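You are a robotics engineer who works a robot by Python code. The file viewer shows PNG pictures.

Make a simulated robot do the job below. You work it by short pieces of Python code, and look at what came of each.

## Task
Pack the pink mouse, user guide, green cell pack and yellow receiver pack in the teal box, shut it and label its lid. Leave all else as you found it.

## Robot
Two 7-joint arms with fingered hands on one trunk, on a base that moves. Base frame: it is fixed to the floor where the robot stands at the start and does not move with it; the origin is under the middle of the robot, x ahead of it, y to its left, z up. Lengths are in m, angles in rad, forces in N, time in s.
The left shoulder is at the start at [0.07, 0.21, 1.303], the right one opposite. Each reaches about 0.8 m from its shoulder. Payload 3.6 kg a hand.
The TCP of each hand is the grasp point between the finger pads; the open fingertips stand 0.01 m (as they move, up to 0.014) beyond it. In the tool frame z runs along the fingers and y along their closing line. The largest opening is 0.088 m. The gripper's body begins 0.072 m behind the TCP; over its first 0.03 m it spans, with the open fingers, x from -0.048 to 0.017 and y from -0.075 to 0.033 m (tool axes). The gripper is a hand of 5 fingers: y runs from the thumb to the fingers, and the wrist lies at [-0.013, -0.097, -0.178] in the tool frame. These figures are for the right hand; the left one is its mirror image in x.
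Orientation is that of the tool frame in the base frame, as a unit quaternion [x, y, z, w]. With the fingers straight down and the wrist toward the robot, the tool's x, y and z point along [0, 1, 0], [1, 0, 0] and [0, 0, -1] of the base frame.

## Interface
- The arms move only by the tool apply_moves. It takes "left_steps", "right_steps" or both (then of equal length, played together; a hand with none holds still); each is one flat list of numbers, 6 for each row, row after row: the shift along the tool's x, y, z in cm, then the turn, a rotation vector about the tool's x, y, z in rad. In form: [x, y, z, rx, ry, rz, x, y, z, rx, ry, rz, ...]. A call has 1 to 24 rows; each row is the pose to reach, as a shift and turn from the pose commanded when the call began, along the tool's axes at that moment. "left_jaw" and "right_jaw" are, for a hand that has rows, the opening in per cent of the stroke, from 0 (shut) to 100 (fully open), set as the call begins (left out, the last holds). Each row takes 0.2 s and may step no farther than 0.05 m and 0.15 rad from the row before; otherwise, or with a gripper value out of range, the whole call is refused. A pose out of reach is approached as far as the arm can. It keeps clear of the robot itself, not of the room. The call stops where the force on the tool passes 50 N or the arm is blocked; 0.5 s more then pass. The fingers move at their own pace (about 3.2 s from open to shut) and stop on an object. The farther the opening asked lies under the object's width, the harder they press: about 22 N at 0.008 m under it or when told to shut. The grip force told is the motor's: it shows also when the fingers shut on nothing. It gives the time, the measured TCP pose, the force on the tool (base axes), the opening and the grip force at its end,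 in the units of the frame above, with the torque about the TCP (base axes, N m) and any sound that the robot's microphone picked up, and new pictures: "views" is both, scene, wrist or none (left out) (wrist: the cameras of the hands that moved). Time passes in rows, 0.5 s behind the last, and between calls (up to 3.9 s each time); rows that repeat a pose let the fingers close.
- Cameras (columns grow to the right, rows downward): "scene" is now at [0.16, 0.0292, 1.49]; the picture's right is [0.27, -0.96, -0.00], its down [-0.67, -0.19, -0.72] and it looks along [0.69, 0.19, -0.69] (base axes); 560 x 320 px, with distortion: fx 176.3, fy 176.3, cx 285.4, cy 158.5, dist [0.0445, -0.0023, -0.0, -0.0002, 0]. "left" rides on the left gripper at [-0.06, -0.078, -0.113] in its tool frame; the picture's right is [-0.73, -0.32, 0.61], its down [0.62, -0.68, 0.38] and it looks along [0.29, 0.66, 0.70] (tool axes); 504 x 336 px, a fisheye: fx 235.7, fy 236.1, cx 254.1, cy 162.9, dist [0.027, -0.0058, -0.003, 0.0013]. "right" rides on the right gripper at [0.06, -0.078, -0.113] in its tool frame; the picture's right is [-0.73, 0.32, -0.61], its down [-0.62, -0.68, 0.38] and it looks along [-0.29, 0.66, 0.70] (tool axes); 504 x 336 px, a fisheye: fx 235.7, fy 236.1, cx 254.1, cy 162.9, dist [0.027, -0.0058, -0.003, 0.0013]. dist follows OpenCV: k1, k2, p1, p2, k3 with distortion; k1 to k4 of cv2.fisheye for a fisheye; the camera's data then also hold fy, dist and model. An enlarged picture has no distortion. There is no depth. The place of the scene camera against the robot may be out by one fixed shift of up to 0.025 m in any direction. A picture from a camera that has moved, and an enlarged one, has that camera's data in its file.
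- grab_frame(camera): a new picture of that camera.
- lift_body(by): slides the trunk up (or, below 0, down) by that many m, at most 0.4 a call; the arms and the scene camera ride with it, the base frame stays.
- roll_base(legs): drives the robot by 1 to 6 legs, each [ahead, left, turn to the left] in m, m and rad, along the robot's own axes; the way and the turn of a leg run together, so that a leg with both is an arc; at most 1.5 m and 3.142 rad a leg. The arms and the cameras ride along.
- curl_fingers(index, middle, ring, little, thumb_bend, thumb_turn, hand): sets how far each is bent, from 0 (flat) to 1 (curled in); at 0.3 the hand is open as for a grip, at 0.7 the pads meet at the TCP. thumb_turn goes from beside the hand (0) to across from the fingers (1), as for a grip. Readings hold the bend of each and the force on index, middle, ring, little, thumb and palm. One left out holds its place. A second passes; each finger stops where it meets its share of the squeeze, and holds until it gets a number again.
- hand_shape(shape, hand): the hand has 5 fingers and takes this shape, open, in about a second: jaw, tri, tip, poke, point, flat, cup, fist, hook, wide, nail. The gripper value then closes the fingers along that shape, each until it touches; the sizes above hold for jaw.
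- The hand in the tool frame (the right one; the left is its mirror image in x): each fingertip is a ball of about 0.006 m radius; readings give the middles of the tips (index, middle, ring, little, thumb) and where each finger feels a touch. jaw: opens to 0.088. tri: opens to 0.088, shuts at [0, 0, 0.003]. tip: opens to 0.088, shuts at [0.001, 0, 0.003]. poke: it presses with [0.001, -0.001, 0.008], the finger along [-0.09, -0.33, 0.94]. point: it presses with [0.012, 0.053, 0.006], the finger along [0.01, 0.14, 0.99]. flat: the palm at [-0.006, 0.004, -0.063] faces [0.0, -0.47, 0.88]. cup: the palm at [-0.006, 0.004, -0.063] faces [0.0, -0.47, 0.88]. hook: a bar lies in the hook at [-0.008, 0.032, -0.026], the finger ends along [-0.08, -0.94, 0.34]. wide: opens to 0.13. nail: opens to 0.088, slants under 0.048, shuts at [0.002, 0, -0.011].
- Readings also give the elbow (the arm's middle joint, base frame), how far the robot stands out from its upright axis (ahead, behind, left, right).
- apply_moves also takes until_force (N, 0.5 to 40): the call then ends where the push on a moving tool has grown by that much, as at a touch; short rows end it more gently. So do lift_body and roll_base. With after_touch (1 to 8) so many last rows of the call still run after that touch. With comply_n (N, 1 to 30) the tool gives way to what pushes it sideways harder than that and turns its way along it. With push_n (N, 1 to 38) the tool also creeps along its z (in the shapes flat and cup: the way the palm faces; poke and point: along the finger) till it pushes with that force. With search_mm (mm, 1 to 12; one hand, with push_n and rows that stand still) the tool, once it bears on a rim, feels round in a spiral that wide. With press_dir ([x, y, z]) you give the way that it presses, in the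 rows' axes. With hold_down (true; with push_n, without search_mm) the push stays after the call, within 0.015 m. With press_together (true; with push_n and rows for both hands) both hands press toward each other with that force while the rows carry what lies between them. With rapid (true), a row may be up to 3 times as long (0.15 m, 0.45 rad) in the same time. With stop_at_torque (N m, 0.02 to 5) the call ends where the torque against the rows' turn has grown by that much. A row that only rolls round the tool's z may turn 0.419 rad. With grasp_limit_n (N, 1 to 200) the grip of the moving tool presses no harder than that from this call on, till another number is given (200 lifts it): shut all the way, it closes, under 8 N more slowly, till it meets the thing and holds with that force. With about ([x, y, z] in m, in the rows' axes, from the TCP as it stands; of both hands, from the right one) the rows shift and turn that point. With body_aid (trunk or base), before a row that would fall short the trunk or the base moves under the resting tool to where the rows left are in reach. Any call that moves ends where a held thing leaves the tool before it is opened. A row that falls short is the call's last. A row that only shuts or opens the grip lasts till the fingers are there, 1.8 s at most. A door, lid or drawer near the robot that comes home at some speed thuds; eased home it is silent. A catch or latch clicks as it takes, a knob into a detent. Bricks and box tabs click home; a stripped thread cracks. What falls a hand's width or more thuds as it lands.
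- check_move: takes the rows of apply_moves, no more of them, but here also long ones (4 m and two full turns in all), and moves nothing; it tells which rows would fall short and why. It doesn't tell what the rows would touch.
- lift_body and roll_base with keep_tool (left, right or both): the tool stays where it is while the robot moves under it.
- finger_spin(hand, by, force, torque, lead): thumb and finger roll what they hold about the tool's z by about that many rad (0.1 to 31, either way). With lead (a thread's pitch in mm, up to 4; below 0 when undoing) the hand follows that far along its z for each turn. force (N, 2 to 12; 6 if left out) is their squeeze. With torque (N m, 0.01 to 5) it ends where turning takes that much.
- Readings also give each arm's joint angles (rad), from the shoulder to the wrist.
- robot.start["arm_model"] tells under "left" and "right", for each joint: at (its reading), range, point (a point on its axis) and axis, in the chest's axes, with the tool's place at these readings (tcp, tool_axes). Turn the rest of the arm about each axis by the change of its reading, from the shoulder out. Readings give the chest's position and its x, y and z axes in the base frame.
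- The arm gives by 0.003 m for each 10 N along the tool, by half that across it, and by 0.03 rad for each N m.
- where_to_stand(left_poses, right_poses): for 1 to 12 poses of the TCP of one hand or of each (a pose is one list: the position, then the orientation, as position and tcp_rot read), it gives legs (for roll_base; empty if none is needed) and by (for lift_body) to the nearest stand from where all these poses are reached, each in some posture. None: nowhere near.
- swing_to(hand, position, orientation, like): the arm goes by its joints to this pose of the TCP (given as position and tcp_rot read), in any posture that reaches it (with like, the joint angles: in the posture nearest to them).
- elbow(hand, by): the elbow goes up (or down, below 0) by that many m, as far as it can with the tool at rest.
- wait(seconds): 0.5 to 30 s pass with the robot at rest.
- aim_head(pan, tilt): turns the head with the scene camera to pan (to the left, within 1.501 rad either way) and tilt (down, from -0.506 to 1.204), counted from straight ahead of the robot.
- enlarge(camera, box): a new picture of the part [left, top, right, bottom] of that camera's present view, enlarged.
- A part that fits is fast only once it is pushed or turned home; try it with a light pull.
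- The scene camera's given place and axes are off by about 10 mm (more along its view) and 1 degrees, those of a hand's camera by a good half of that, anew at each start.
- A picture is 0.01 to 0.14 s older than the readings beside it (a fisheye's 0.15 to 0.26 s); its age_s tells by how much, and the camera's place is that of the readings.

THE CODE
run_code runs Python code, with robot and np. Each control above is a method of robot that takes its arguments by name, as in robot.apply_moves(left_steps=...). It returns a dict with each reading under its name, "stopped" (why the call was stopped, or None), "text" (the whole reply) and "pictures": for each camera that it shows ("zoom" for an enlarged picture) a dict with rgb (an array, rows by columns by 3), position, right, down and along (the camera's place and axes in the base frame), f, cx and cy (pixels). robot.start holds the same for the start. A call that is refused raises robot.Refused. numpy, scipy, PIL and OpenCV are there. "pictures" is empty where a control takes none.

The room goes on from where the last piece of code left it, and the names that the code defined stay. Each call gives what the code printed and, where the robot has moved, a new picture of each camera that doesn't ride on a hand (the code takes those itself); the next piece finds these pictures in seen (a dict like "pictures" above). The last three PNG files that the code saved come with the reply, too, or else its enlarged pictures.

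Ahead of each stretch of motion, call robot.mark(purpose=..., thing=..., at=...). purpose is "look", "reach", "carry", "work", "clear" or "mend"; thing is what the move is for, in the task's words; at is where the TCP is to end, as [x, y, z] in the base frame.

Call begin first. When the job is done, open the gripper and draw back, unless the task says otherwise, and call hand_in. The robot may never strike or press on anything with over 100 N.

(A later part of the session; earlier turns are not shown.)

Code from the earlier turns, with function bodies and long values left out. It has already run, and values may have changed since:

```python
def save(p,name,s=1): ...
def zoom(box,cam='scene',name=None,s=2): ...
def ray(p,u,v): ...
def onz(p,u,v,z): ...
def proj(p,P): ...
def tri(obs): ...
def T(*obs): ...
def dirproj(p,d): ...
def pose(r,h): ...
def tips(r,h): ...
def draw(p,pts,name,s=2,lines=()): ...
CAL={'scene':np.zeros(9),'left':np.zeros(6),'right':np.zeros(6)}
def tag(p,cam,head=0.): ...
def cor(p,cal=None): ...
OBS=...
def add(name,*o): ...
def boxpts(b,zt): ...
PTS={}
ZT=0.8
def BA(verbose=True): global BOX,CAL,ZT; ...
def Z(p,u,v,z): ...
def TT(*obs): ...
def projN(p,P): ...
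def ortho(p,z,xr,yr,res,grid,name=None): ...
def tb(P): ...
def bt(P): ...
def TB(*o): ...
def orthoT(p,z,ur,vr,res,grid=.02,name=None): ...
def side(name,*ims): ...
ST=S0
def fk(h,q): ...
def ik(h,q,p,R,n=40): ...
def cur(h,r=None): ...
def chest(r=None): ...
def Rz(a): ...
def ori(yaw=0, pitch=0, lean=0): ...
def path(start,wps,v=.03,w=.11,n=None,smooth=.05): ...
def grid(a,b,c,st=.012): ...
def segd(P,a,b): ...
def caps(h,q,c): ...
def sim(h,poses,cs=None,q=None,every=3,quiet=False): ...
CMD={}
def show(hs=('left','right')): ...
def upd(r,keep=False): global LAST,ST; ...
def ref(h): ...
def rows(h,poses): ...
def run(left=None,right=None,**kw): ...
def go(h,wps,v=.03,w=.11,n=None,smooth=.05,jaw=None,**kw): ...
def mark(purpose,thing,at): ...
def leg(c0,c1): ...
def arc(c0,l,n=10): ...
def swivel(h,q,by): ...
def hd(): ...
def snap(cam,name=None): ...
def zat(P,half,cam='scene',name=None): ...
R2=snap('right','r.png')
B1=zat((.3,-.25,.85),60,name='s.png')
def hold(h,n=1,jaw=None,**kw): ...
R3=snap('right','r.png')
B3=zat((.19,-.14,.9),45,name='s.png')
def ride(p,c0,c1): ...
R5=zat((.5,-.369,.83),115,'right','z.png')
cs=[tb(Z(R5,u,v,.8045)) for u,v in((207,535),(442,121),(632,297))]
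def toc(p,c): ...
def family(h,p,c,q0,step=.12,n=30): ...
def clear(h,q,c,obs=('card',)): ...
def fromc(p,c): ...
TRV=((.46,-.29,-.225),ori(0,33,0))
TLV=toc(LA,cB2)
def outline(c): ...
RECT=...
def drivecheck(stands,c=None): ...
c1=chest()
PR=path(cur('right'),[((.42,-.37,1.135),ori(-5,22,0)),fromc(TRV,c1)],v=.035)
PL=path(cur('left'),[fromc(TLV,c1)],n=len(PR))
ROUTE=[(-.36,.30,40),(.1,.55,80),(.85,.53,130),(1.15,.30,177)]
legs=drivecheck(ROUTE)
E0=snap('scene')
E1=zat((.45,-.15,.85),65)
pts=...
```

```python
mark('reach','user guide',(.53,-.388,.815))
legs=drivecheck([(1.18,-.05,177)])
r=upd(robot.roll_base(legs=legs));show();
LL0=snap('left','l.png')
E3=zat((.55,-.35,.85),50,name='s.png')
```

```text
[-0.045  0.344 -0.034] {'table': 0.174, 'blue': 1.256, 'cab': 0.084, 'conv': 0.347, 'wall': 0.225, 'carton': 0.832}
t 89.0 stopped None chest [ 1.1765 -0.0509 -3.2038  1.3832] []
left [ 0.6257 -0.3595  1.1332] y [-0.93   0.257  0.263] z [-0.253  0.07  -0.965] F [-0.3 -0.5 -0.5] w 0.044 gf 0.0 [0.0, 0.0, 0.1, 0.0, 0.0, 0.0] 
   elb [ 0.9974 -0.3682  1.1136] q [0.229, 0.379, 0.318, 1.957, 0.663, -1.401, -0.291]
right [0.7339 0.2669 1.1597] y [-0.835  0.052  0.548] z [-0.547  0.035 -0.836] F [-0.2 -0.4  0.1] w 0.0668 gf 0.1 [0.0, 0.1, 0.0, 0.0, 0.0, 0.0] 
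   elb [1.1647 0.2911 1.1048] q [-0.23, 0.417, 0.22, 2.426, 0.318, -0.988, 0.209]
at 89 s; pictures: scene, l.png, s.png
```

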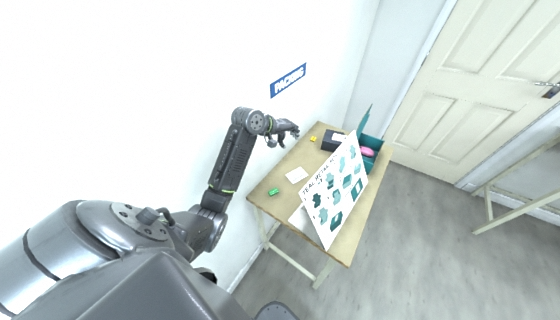

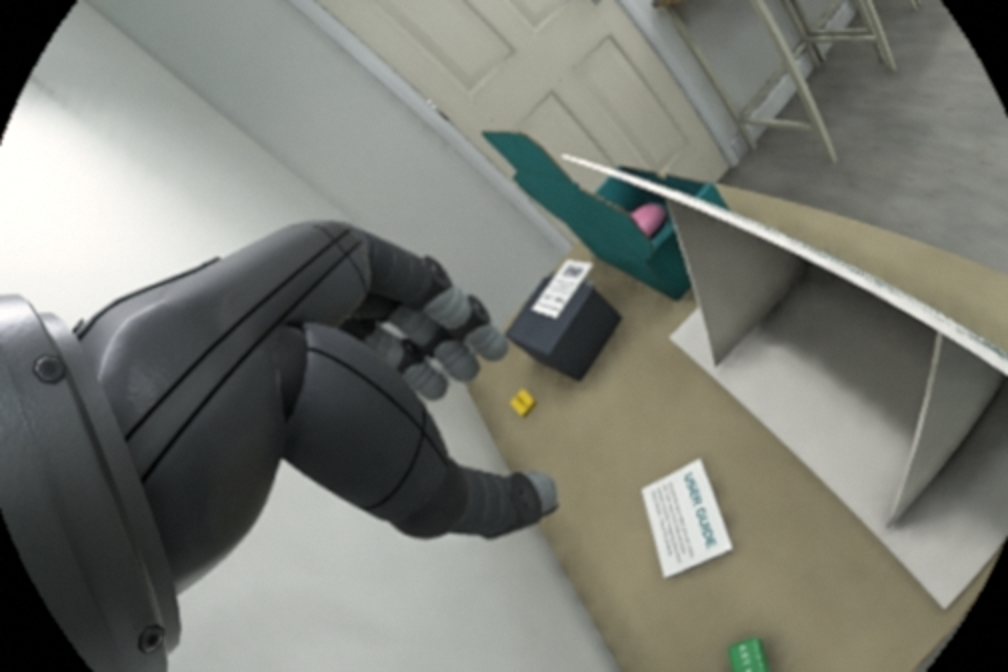

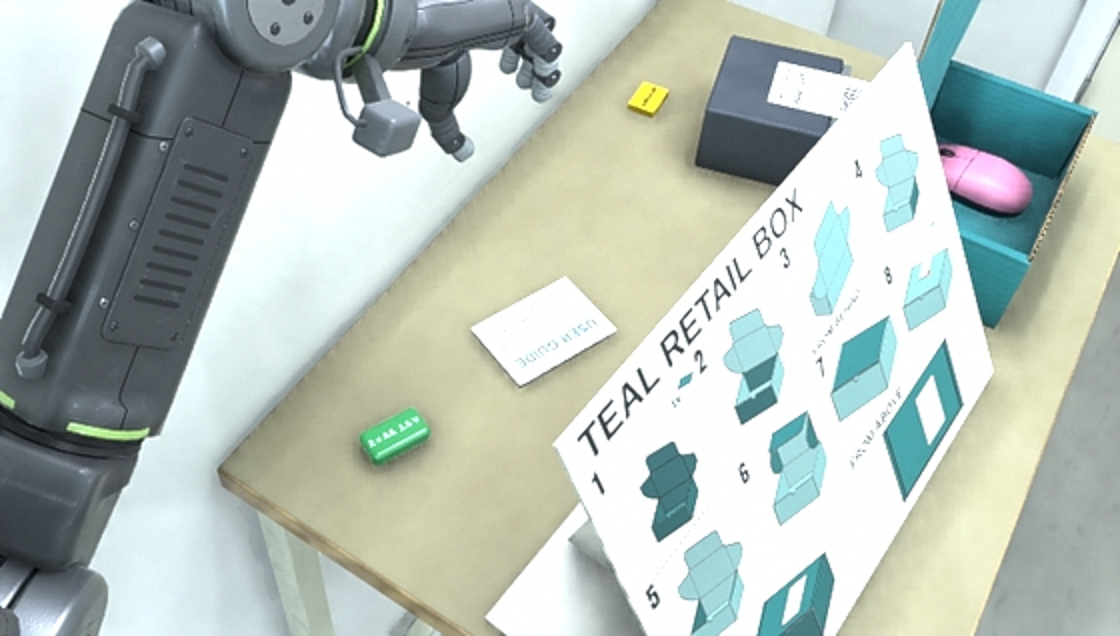

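```python
print('cb',tb(Z(LL0,670,338,ZT+.001)),tb(PTS['t_cb']),'cb2',tb(Z(LL0,945,609,ZT+.001)),'box fbb',tb(Z(LL0,677,301,ZT)))
for u,v in((699,459),(732,548),(666,577),(642,490)):print(tb(Z(LL0,u,v,.8045)))
print(cs)
for u,v in((617,330),(521,386),(471,327),(565,276)):print(tb(Z(E3,u,v,.8045)))
OBS[:]=[o for o in OBS if not(isinstance(o[3],str) and o[3]=='g4')]
add('t_cb',(LL0,670,338),(R2,60,271));add('b_fbb',(LL0,677,301))
add('h1',(LL0,699,459),(E3,617,330),(R5,207,535));add('h2',(LL0,732,548),(E3,521,386),(R5,442,121));add('h3',(LL0,666,577),(E3,471,327),(R5,632,297))
add('t_fr',(E3,217,468),(R2,632,216));add('t_card',(E3,996,372),(E1,673,344),(B1,337,386),(B3,380,303));add('t_nl',(E1,834,214));add('b_nft',(E1,776,173),(B1,455,610),(B3,551,467))
add('b_ffb',(E1,684,315));add('b_nfb',(B3,544,529));add('b_nbb',(B3,693,467));add('b_fft',(B1,348,367),(B3,413,264),(R3,452,143))
add('lab1',(B1,743,376),(E3,778,62));add('lab2',(B1,688,328),(E3,767,101));add('t_cb2',(LL0,945,609),(E3,485,616))
add('g1',(B1,627,198),(R2,436,324));add('g2',(B1,620,130),(R2,532,274));add('g3',(B1,552,131),(R2,488,183))
t=tips(ST,'left');OBS+=[(LL0,492,346,t[0],3),(LL0,463,367,t[1],3),(LL0,432,386,t[2],3),(LL0,540,490,t[4],4),(E3,464,151,t[4],5)]
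import copy
CAL0=copy.deepcopy(CAL)
def cost():return sum(min(9,np.sum(((proj(cor(p),PTS[n] if isinstance(n,str) else n)*2+.5-[u,v])/s)**2)) for p,u,v,n,s in OBS)
BA(False);print('robot-fixed',cost());CALr=copy.deepcopy(CAL)
cor_r=cor
def cor(p,cal=None): return cor_r(dict(p,head=0.),cal)
BA(False);print('floor-fixed',cost())
```

```text
cb [ 0.3365 -0.2449  0.8016] [ 0.3317 -0.2463  0.8007] cb2 [ 0.7527 -0.2822  0.8016] box fbb [ 0.3017 -0.1991  0.8006]
[ 0.4839 -0.3286  0.8045]
[ 0.5766 -0.3648  0.8045]
[ 0.5515 -0.4277  0.8045]
[ 0.4596 -0.3921  0.8045]
[array([ 0.4811, -0.3305,  0.8045]), array([ 0.577 , -0.3682,  0.8045]), array([ 0.5505, -0.4354,  0.8045])]
[ 0.5015 -0.3213  0.8045]
[ 0.594  -0.3576  0.8045]
[ 0.5672 -0.4241  0.8045]
[ 0.4751 -0.3875  0.8045]
{'scene': array([ 0.0218, -0.0023, -0.0343, -0.012 , -0.0135, -0.0038,  0.0013,
        0.0121, -0.0373]), 'left': array([ 0.0014, -0.0027,  0.0036, -0.0193, -0.002 , -0.0128]), 'right': array([-0.0045, -0.003 ,  0.0053,  0.0169,  0.0092, -0.0014])} 
box [0.5715 0.0844 0.4395 0.2158 0.135  0.0834] [0.0008 0.0005 0.003  0.0012 0.0007 0.0012] zt 0.7986269023399516 0.001196351537352493
res (448, 588, array([ 0.4213, -0.2281,  0.9932])) [1.4119 1.5877]
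res (307, 91, 'b_fft') [0.668  2.4907]
res (574, 60, 'b_fbt') [0.8737 1.8652]
res (617, 330, 'h1') [-1.0415 -2.6546]
res (521, 386, 'h2') [-0.8142 -3.3663]
res (666, 577, 'h3') [-2.3256  0.2382]
res (471, 327, 'h3') [ 0.0751 -2.7227]
res (996, 372, 't_card') [-2.2577 -0.6198]
res (380, 303, 't_card') [-14.3258  -0.8706]
res (455, 610, 'b_nft') [ 0.4503 -3.8412]
res (551, 467, 'b_nft') [0.2007 7.7177]
res (544, 529, 'b_nfb') [-2.1174 13.1837]
res (693, 467, 'b_nbb') [7.7152 7.679 ]
res (413, 264, 'b_fft') [-10.0531  -3.2293]
res (743, 376, 'lab1') [-0.6649 -1.9551]
res (485, 616, 't_cb2') [-0.1664 -2.3027]
res (464, 151, array([1.0843, 0.0662, 1.1238])) [-0.3619 -3.188 ]
robot-fixed 202.13230958567326
{'scene': array([ 0.0029,  0.0107,  0.0022, -0.0189, -0.0066, -0.0061, -0.008 ,
       -0.0048, -0.0015]), 'left': array([ 0.0021, -0.0018,  0.0033, -0.0137, -0.004 , -0.0099]), 'right': array([-0.0039, -0.0026,  0.0043,  0.0141,  0.0074,  0.0006])} 
box [0.5705 0.0839 0.4354 0.2154 0.1345 0.0823] [0.0008 0.0005 0.003  0.0011 0.0007 0.0012] zt 0.8002892136621698 0.0011910504942432172
res (113, 188, 'b_nbt') [-2.0055  0.0626]
res (545.5, 506.5, 't_nl') [-0.6146 -2.5044]
res (666, 577, 'h3') [-2.2128  0.0641]
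res (380, 303, 't_card') [-14.0258  -0.9949]
res (551, 467, 'b_nft') [0.2859 9.3953]
res (544, 529, 'b_nfb') [-2.3564 14.3947]
res (693, 467, 'b_nbb') [7.8896 8.909 ]
res (413, 264, 'b_fft') [-10.1789  -3.1588]
floor-fixed 132.81646279402443
at 89 s; pictures: none, as the robot has not moved
```

```python
OBS[:]=[o for o in OBS if o[0] is not B3]
BA(False)
for k in('h1','h2','h3','t_fr','t_cb2','cell','lab1','lab2','lab3','b_nft','b_fbt'):print(k,tb(PTS[k]))
h1,h2,h3=[tb(PTS[k]) for k in('h1','h2','h3')];gc=(h1+h3)/2;gy=np.degrees(np.arctan2(*(h2-h1)[1::-1]));print(gc,gy)
ga=np.array([np.cos(np.radians(gy)),np.sin(np.radians(gy)),0])
D0=(gc+ga*.012+[0,0,.022],ori(180+gy,0,0))
mark('reach','user guide',D0[0]-[0,0,.012])
upd(robot.lift_body(by=-.21));show(['left'])
P=path(cur('left'),[(D0[0]+[.012,0,.03],D0[1]),D0])
sim('left',P)
run(left=P)
print(tb(tips(ST,'left')))
LL1=snap('left','l.png');E3=zat((.6,-.37,.82),35,name='s.png')
```

```text
{'scene': array([ 0.0021,  0.0044, -0.0039, -0.0192, -0.0056, -0.0062, -0.0075,
       -0.005 , -0.0105]), 'left': array([ 0.0022, -0.0019,  0.0029, -0.0143, -0.0045, -0.0085]), 'right': array([-0.004 , -0.0024,  0.0045,  0.014 ,  0.0083, -0.0003])} 
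box [0.571  0.0838 0.434  0.2169 0.1351 0.0824] [0.0009 0.0005 0.0031 0.0011 0.0007 0.0012] zt 0.7996303956157781 0.0011917285631260653
res (113, 188, 'b_nbt') [-2.0377  0.4773]
res (545.5, 506.5, 't_nl') [-0.8477 -2.1488]
res (666, 577, 'h3') [-2.1357  0.0505]
h1 [ 0.4817 -0.3316  0.8029]
h2 [ 0.576  -0.3675  0.8057]
h3 [ 0.5494 -0.4321  0.8069]
t_fr [ 0.766  -0.5149  0.7987]
t_cb2 [ 0.7512 -0.2841  0.7997]
cell [ 0.6773 -0.4184  0.8068]
lab1 [ 0.1658 -0.3366  0.8744]
lab2 [ 0.225  -0.3226  0.8738]
lab3 [ 0.2013 -0.2353  0.8754]
b_nft [ 0.0844 -0.0674  0.882 ]
b_fbt [ 0.3014 -0.2024  0.882 ]
[ 0.5156 -0.3818  0.8049] -20.830529784531358
t 92.2 stopped None chest [ 1.1772 -0.0491 -3.2039  1.1714] []
left [ 0.6265 -0.359   0.9249] y [-0.93   0.257  0.263] z [-0.253  0.07  -0.965] F [-0.3  0.9 -0.5] w 0.044 gf 0.0 [0.1, 0.1, 0.1, 0.0, 0.1, 0.1] 
   elb [ 0.9974 -0.3685  0.9041] q [0.23, 0.38, 0.318, 1.955, 0.665, -1.401, -0.291]
0 [ 0.618 -0.362  0.918] err0.000 q [ 0.27  0.39  0.29  1.89  0.66 -1.4  -0.31] elb [ 0.99 -0.37  0.91] {}
3 [ 0.56  -0.379  0.874] err0.000 q [ 0.51  0.44  0.14  1.44  0.65 -1.37 -0.44] elb [ 0.93 -0.38  0.94] {'wall': (0.05, 'fore')}
6 [ 0.527 -0.386  0.827] err0.000 q [ 0.65  0.42  0.07  1.09  0.63 -1.24 -0.57] elb [ 0.9  -0.37  0.97] {'wall': (0.045, 'fore')}
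{"left joints allow a turn about the tool's z of": [0.698, -2.094]}
t 94.0 stopped None chest [ 1.1761 -0.0505 -3.2039  1.172 ] []
left [ 0.5288 -0.3829  0.825 ] y [-0.934  0.356 -0.   ] z [ 0.001  0.003 -1.   ] F [ 0.4 -1.2  0.2] w 0.044 gf 0.0 [0.0, 0.0, 0.0, 0.1, 0.1, 0.0] 
   elb [ 0.9053 -0.405   0.981 ] q [0.646, 0.578, -0.202, 1.117, 0.845, -1.134, -0.428]
[[ 0.5038 -0.3688  0.8224]
 [ 0.4986 -0.3817  0.822 ]
 [ 0.4941 -0.3954  0.8249]
 [ 0.4887 -0.4047  0.8345]
 [ 0.5551 -0.3928  0.8229]]
at 94 s; pictures: scene, l.png, s.png
```

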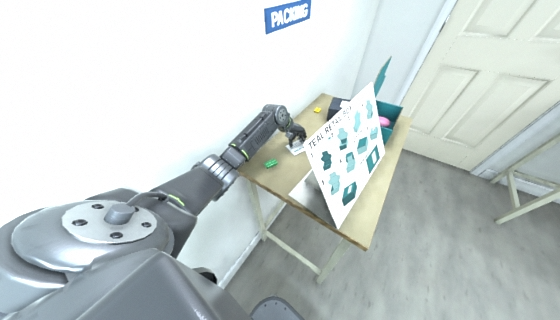

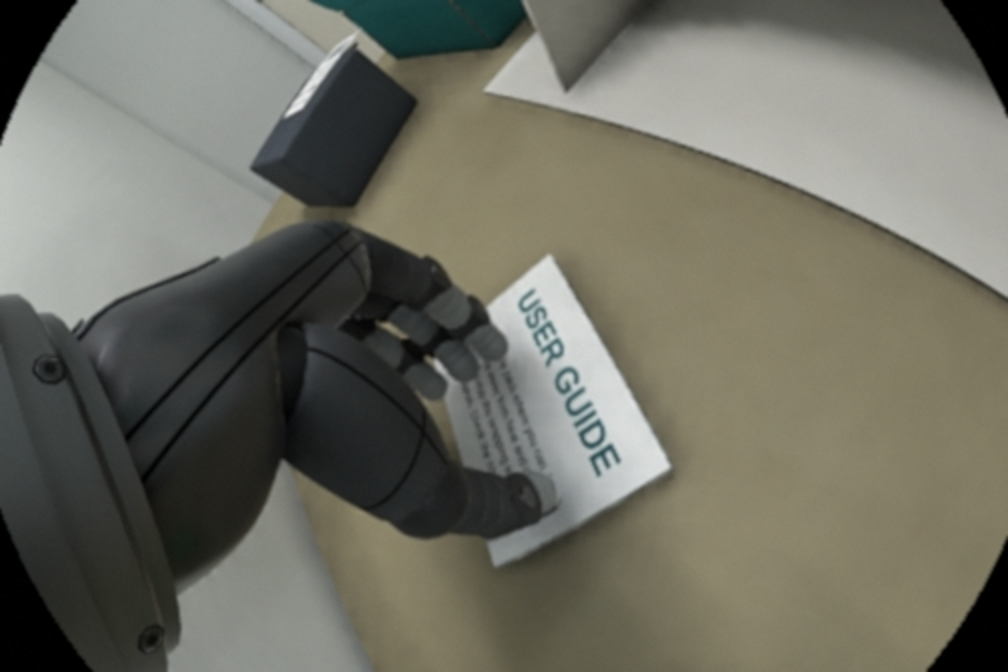

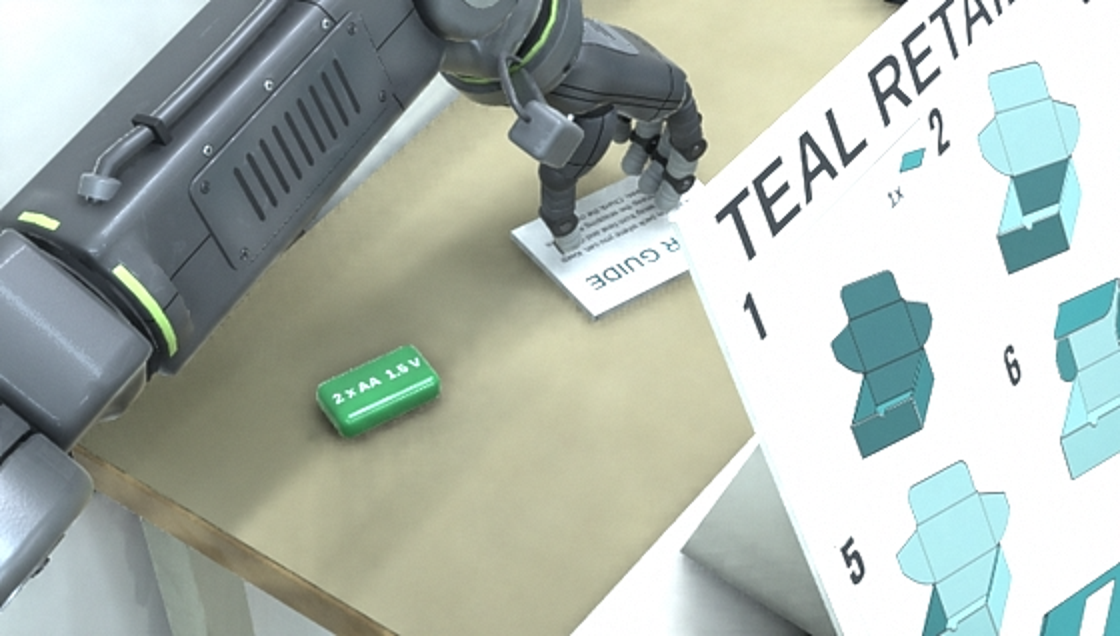

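```python
a,b,c3=[tb(Z(LL1,u,v,.8045)) for u,v in((549,254),(671,466),(495,567))];print(a,b,c3)
print('edge',tb(Z(E3,80,445,.8)),tb(Z(E3,397,635,.8)))
gc=(a+c3)/2;gy=np.degrees(np.arctan2(*(b-a)[1::-1]));print(gc,gy)
CMD.clear()
go('left',[((gc[0]+.002,gc[1]+.002,.809),ori(180+gy,0,0))],n=3,until_force=2.5)
p,R=cur('left');zd=p[2]-.0012
mark('work','user guide',(.75,-.338,zd))
run(left=[(p-[0,0,.0012],R)]+path((p-[0,0,.0012],R),[((.545,-.345,zd),ori(173,0,0)),((.605,-.335,zd),ori(180,0,0))],v=.016,w=.07),push_n=4)
LL1=snap('left','l.png');E3=zat((.65,-.37,.82),35,name='s.png')
```

```text
[ 0.4827 -0.3281  0.8045] [ 0.5737 -0.3642  0.8045] [ 0.5485 -0.4282  0.8045]
edge [ 0.7664 -0.5128  0.8   ] [ 0.7663 -0.3388  0.8   ]
[ 0.5156 -0.3782  0.8045] -21.63988334339412
{'left_touch': [None, [0.007, 0.0277, 0.011], None, None, None], "left joints allow a turn about the tool's z of": [0.524, -1.92], 'stopped in row 3 (left hand)': "the force on the tool changed by as much as was asked; the commanded pose now lies on the row's line, as far along as the tool got"}
t 95.5 stopped stopped in row 3 (left hand): the force on the tool changed by as much as was asked; the commanded pose now lies on the row's line, as far along as the tool got chest [ 1.176  -0.0503 -3.204   1.1719] []
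left [ 0.5198 -0.3801  0.8145] y [-0.931  0.364  0.001] z [-0.001  0.002 -1.   ] F [-0.5 -0.1  0.8] w 0.0447 gf 0.0 [0.1, 0.3, 0.0, 0.0, 0.1, 0.1] 
   elb [ 0.897  -0.3999  0.9835] q [0.675, 0.552, -0.215, 1.045, 0.845, -1.101, -0.466]
{"left joints allow a turn about the tool's z of": [1.571, -0.349]}
t 98.3 stopped None chest [ 1.1764 -0.0503 -3.2039  1.172 ] []
left [ 0.6051 -0.3356  0.8111] y [-1.     0.006  0.   ] z [-0.    -0.007 -1.   ] F [ 0.1 -1.3 -0.6] w 0.0435 gf 0.1 [0.1, 0.0, 0.1, 0.0, 0.0, 0.0] 
   elb [ 0.9849 -0.4059  0.9255] q [0.284, 0.546, -0.152, 1.684, 0.428, -1.243, 0.255]
at 98 s; pictures: scene, l.png, s.png
```

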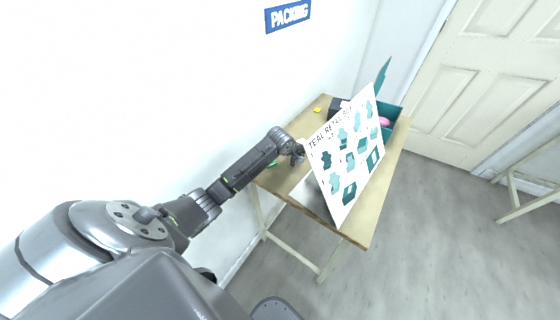

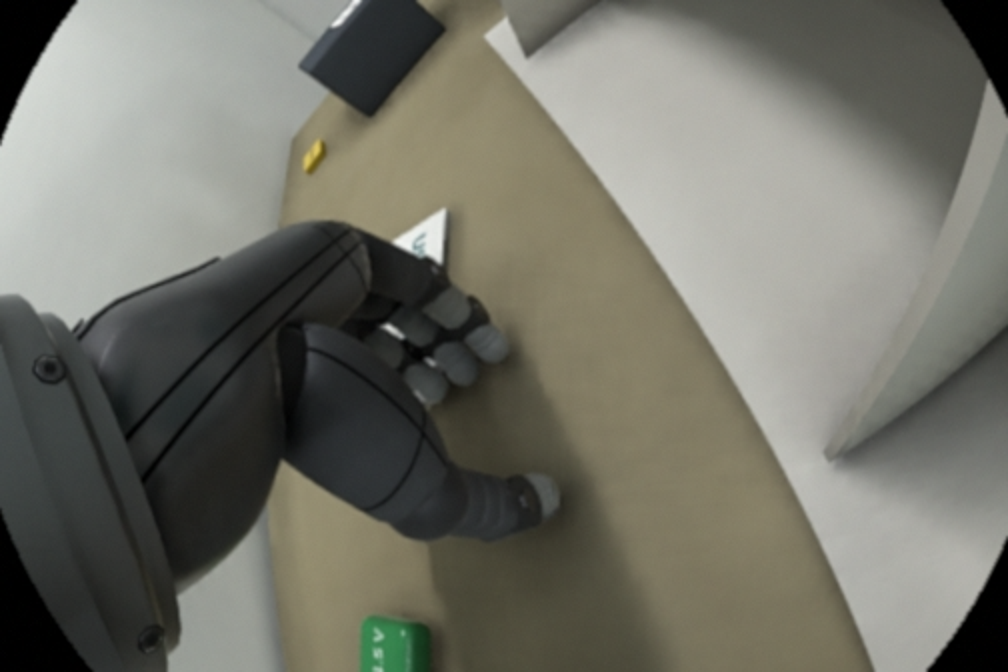

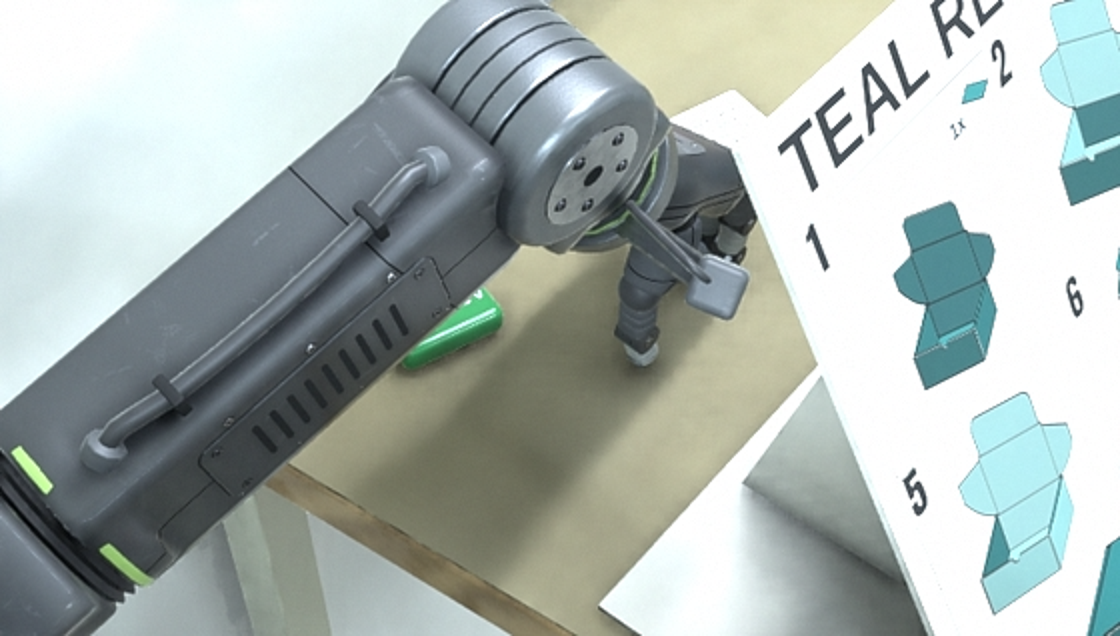

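```python
print(tb(Z(LL1,446,208,.8045)))
mark('mend','user guide',(gc[0],gc[1],.803))
go('left',[((.56,-.36,.845),ori(170,0,0))])
upd(robot.hand_shape(shape='wide',hand='left'),keep=True)
go('left',[((gc[0],gc[1],.828),ori(180+gy,0,0))],jaw=90)
LL1=snap('left','l.png');E3=zat((.55,-.37,.82),35,name='s.png')
side('o.png',*[orthoT(p,.8045,(.43,.61),(-.47,-.29),.0003) for p in (LL1,E3)])
print(tb(tips(ST,'left')))
```

```text
[ 0.4852 -0.3274  0.8045]
{"left joints allow a turn about the tool's z of": [1.222, -0.524]}
t 99.6 stopped None chest [ 1.1761 -0.0504 -3.2039  1.172 ] []
left [ 0.5599 -0.3563  0.8432] y [-0.986  0.165 -0.004] z [ 0.004  0.    -1.   ] F [ 0.4 -0.3 -0.9] w 0.0435 gf 0.0 [0.0, 0.1, 0.0, 0.0, 0.0, 0.0] 
   elb [ 0.9387 -0.4099  0.9582] q [0.489, 0.592, -0.176, 1.47, 0.644, -1.232, -0.012]
{"left joints allow a turn about the tool's z of": [0.524, -1.222]}
t 101.9 stopped None chest [ 1.176  -0.0504 -3.2039  1.172 ] []
left [ 0.5137 -0.3777  0.8309] y [-0.931  0.365 -0.006] z [ 0.007  0.003 -1.   ] F [-1.1  0.2  0.3] w 0.1164 gf 0.0 [0.1, 0.0, 0.0, 0.0, 0.1, 0.0] 
   elb [ 0.8921 -0.3975  0.9911] q [0.716, 0.553, -0.23, 1.037, 0.845, -1.133, -0.454]
[[ 0.4589 -0.3507  0.8359]
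 [ 0.4509 -0.3644  0.8361]
 [ 0.4446 -0.3751  0.8391]
 [ 0.4427 -0.3898  0.8572]
 [ 0.5703 -0.4004  0.8361]]
at 102 s; pictures: scene, l.png, s.png, o.png
```

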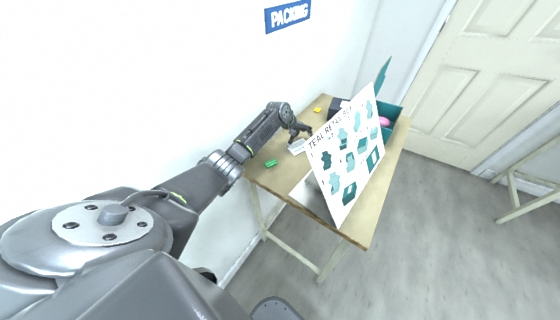

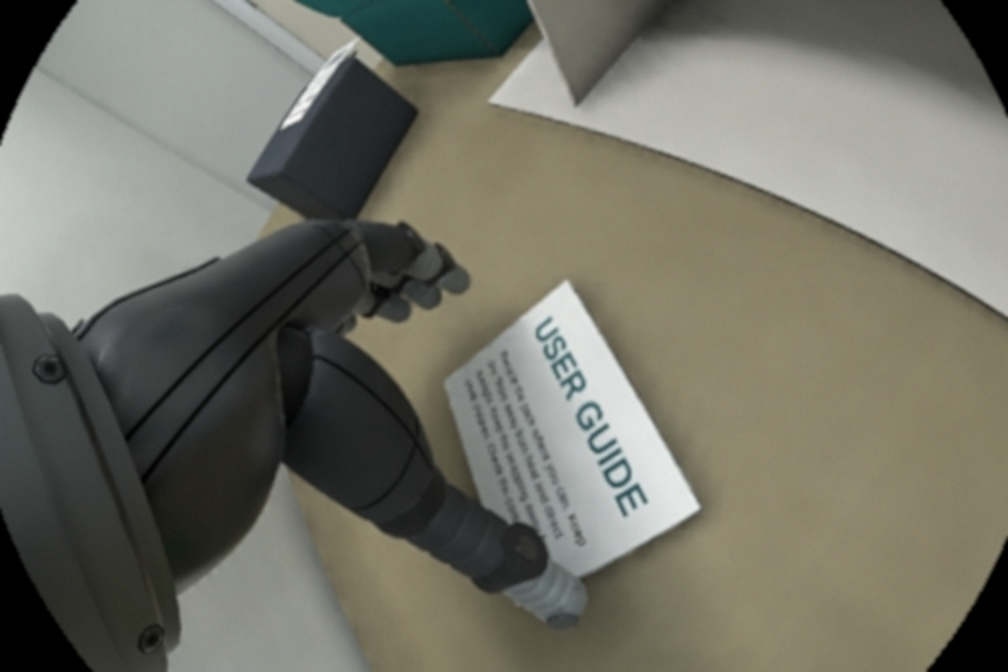

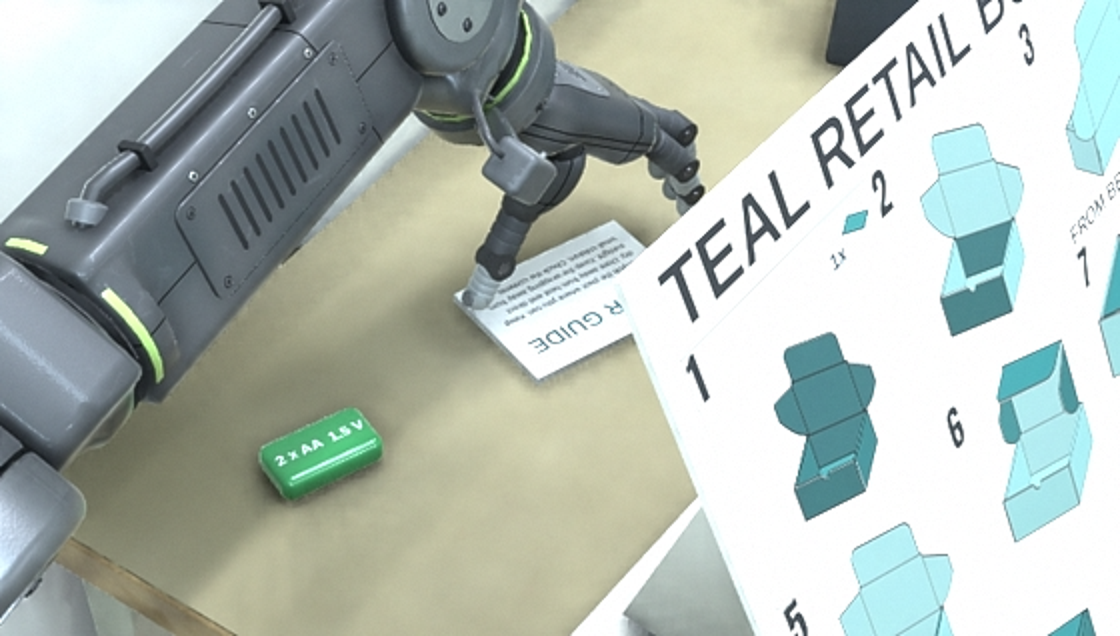

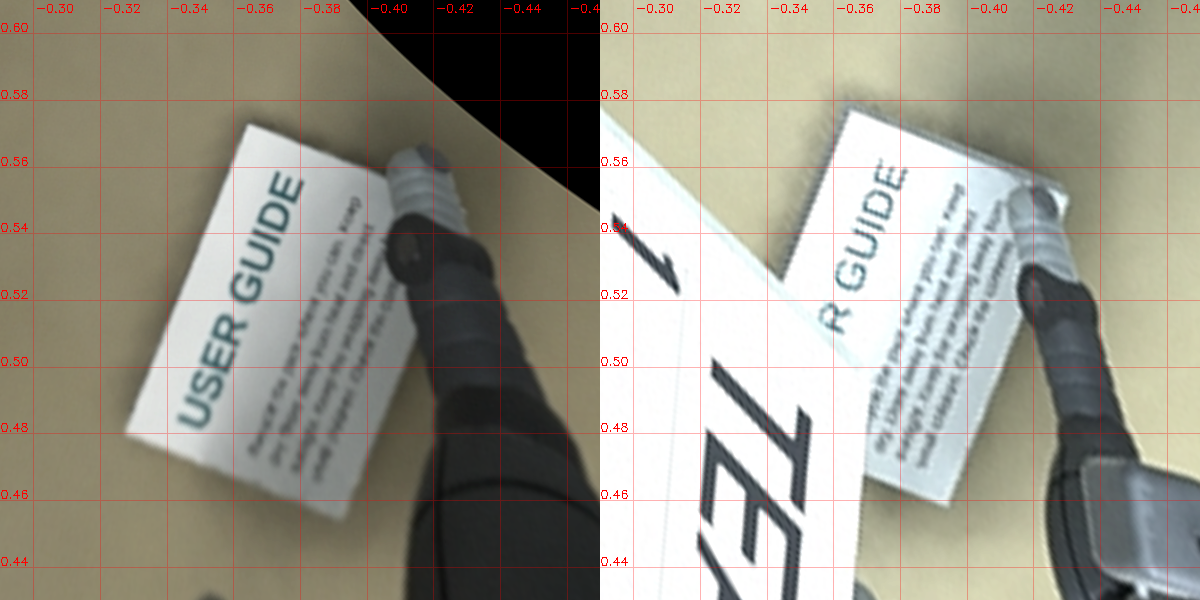

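```python
CMD.clear()
go('left',[((.5148,-.377,.796),ori(158.4,0,0))],n=4,until_force=2.5)
hold('left',4,jaw=75,grasp_limit_n=2.5,push_n=3)
print(tb(tips(ST,'left')))
p,R=cur('left');zd=p[2]
mark('work','user guide',(.75,-.338,zd))
run(left=path((p,R),[((.555,-.348,zd),ori(173,0,0)),((.605,-.337,zd),ori(180,0,0))],v=.011,w=.05),push_n=3)
print(tb(tips(ST,'left')))
LL1=snap('left','l.png');E3=zat((.65,-.37,.82),35,name='s.png')
```

```text
{'left_touch': [None, [0.0073, 0.0687, -0.0002], None, None, None], "left joints allow a turn about the tool's z of": [0.524, -1.92], 'stopped in row 4 (left hand)': "the force on the tool changed by as much as was asked; the commanded pose now lies on the row's line, as far along as the tool got"}
t 104.0 stopped stopped in row 4 (left hand): the force on the tool changed by as much as was asked; the commanded pose now lies on the row's line, as far along as the tool got chest [ 1.1761 -0.0504 -3.2039  1.1719] []
left [ 0.5156 -0.3783  0.7984] y [-0.931  0.364  0.003] z [-0.004 -0.001 -1.   ] F [-0.2  0.5  1.5] w 0.1175 gf 0.1 [0.0, 1.4, 0.1, 0.1, 0.0, 0.0] 
   elb [ 0.8944 -0.3939  0.9833] q [0.686, 0.531, -0.227, 0.981, 0.846, -1.051, -0.501]
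{'left_mean force': [-1.56, 0.13, 4.65], 'left_touch': [[-0.0044, 0.0495, 0.0015], [0.007, 0.0605, 0.0051], None, None, [0.0004, -0.0516, 0.0002]], 'right_mean force': [0.2, 0.25, 0.18], "left joints allow a turn about the tool's z of": [0.524, -1.92]}
t 106.3 stopped None chest [ 1.1764 -0.0502 -3.2039  1.172 ] []
left [ 0.5144 -0.3778  0.8051] y [-0.931  0.365  0.01 ] z [-0.012 -0.003 -1.   ] F [-1.2  0.5  3.7] w 0.0971 gf 1.1 [3.6, 1.9, 0.0, 0.0, 2.3, 0.0] 
   elb [ 0.8941 -0.3926  0.984 ] q [0.688, 0.534, -0.225, 0.995, 0.846, -1.059, -0.494]
[[ 0.4663 -0.3533  0.8045]
 [ 0.4562 -0.3659  0.8072]
 [ 0.4556 -0.379   0.8075]
 [ 0.4573 -0.3944  0.8217]
 [ 0.5673 -0.3982  0.8066]]
{'left_touch': [[-0.0052, 0.0498, 0.0007], [0.0082, 0.0603, 0.0052], None, None, [-0.0003, -0.0503, -0.0006]], "left joints allow a turn about the tool's z of": [1.571, -0.349]}
t 109.5 stopped None chest [ 1.1775 -0.0487 -3.2039  1.1714] []
left [ 0.6065 -0.3367  0.8057] y [-1.     0.002  0.   ] z [ 0.  0. -1.] F [-1.8 -1.2  3.6] w 0.098 gf 1.3 [3.0, 1.6, 0.0, 0.0, 1.8, 0.1] 
   elb [ 0.9869 -0.4048  0.9285] q [0.276, 0.548, -0.147, 1.672, 0.435, -1.225, 0.251]
[[ 0.5528 -0.3316  0.8054]
 [ 0.5486 -0.3457  0.807 ]
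 [ 0.5521 -0.3592  0.8074]
 [ 0.5592 -0.373   0.8216]
 [ 0.6632 -0.3364  0.8078]]
at 109 s; pictures: scene, l.png, s.png
```

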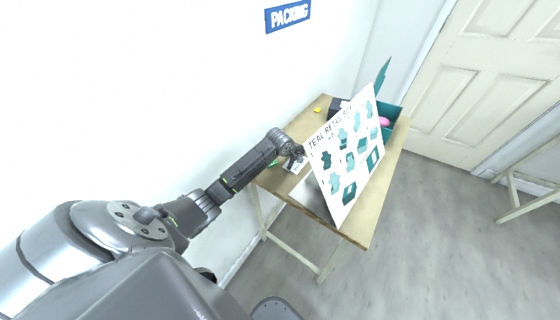

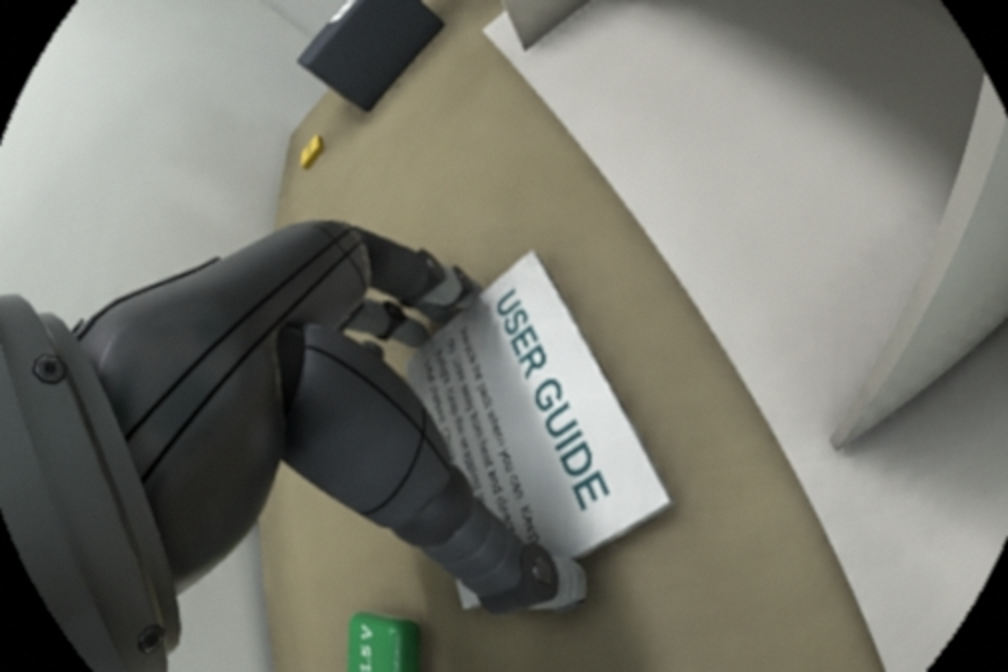

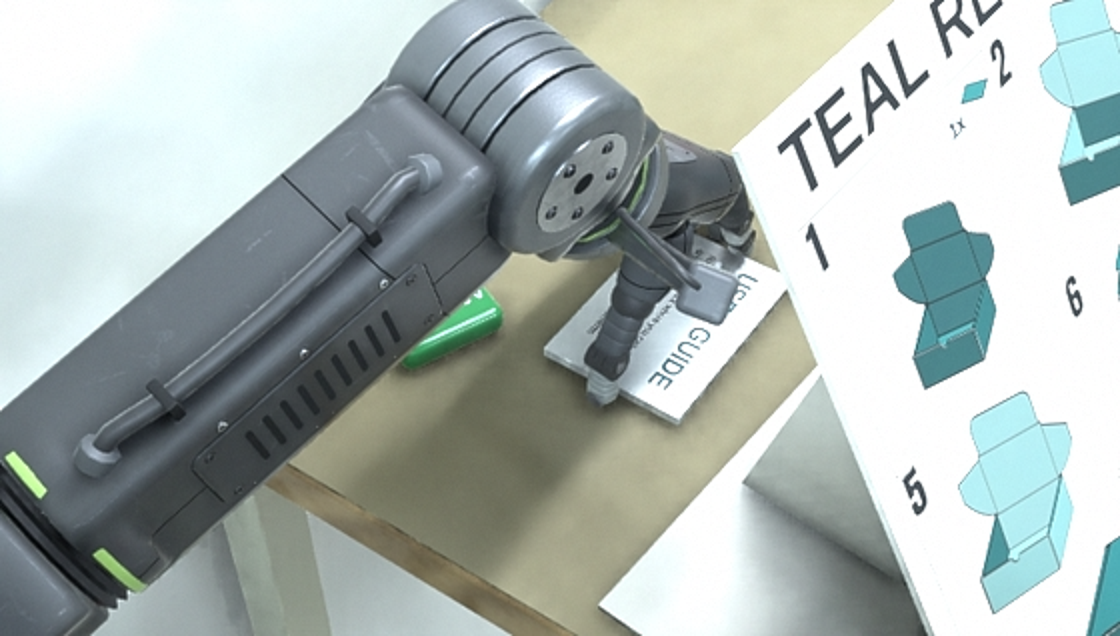

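```python
p,R=cur('left')
D1=((.745,-.34,p[2]),ori(180,0,0))
for by in(0,-.02):
    q=sim('left',path((p,R),[D1]),q=swivel('left',ST['left_joint angles'],by),every=2)
print(ST['stands out'])
print('edge LL0',tb(Z(LL0,1006,553,.8)),tb(Z(LL0,925,668,.8)))
```

```text
0 [ 0.617 -0.337  0.806] err0.000 q [ 0.25  0.56 -0.14  1.71  0.43 -1.23  0.26] elb [ 1.   -0.41  0.92] {'card': (0.026, 'cam')}
2 [ 0.664 -0.338  0.806] err0.000 q [ 0.08  0.6  -0.08  1.89  0.44 -1.26  0.31] elb [ 1.04 -0.42  0.92] {'wall': (0.045, 'upper')}
4 [ 0.712 -0.339  0.806] err0.000 q [-0.11  0.63  0.    2.06  0.43 -1.26  0.36] elb [ 1.08 -0.43  0.92] {'wall': (0.033, 'upper')}
6 [ 0.745 -0.34   0.806] err0.000 q [-0.24  0.64  0.06  2.17  0.43 -1.24  0.38] elb [ 1.12 -0.44  0.93] {'wall': (0.027, 'upper')}
0 [ 0.617 -0.337  0.806] err0.000 q [ 0.23  0.4   0.01  1.71  0.35 -1.3   0.11] elb [ 1.   -0.37  0.9 ] {'card': (0.026, 'cam')}
2 [ 0.664 -0.338  0.806] err0.000 q [ 0.08  0.42  0.06  1.89  0.36 -1.33  0.14] elb [ 1.04 -0.38  0.9 ] {}
4 [ 0.712 -0.339  0.806] err0.000 q [-0.09  0.43  0.12  2.06  0.37 -1.34  0.16] elb [ 1.09 -0.38  0.89] {}
6 [ 0.745 -0.34   0.806] err0.000 q [-0.21  0.42  0.17  2.17  0.38 -1.33  0.16] elb [ 1.12 -0.39  0.89] {}
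[0.623, 0.267, 0.435, 0.407]
edge LL0 [ 0.765  -0.2238  0.8   ] [ 0.7722 -0.3242  0.8   ]
at 109 s; pictures: none, as the robot has not moved
```

```python
upd(robot.elbow(hand='left',by=-.022));show(['left'])
p,R=cur('left')
run(left=path((p,R),[((.742,-.34,p[2]),ori(180,0,0))],v=.012),push_n=3)
print(tb(tips(ST,'left')))
LL1=snap('left','l.png');E3=zat((.74,-.35,.82),30,name='s.png')
side('o.png',*[orthoT(p,.802,(.64,.82),(-.45,-.27),.0003) for p in (LL1,E3)])
```

```text
{'left_touch': [[-0.0057, 0.0499, 0.0034], [0.0081, 0.0603, 0.0066], None, None, [0.0004, -0.0517, 0.0014]]}
t 110.6 stopped None chest [ 1.1775 -0.0487 -3.2039  1.171 ] []
left [ 0.6067 -0.3369  0.806 ] y [-1.     0.002 -0.002] z [ 0.002  0.001 -1.   ] F [-0.9  0.1  3.3] w 0.0969 gf 0.7 [2.2, 1.5, 0.0, 0.0, 1.0, 0.0] 
   elb [ 0.9871 -0.3683  0.9094] q [0.265, 0.407, -0.005, 1.672, 0.353, -1.286, 0.108]
{'left_touch': [[-0.0051, 0.0501, 0.0013], [0.008, 0.0602, 0.0048], None, None, [-0.0004, -0.052, 0.0003]], "left joints allow a turn about the tool's z of": [3.84, -0.175]}
t 113.8 stopped None chest [ 1.1768 -0.0496 -3.2039  1.172 ] []
left [ 0.7404 -0.3404  0.8059] y [-1.     0.002  0.   ] z [ 0.  0. -1.] F [-1.9 -0.5  4.5] w 0.0978 gf 1.0 [2.7, 1.5, 0.1, 0.0, 1.0, 0.0] 
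   elb [ 1.1132 -0.39    0.8938] q [-0.206, 0.436, 0.164, 2.161, 0.384, -1.326, 0.175]
[[ 0.6879 -0.3358  0.8053]
 [ 0.6836 -0.3496  0.8064]
 [ 0.6848 -0.3632  0.8085]
 [ 0.6931 -0.3767  0.8218]
 [ 0.7975 -0.3398  0.808 ]]
at 114 s; pictures: scene, l.png, s.png, o.png
```

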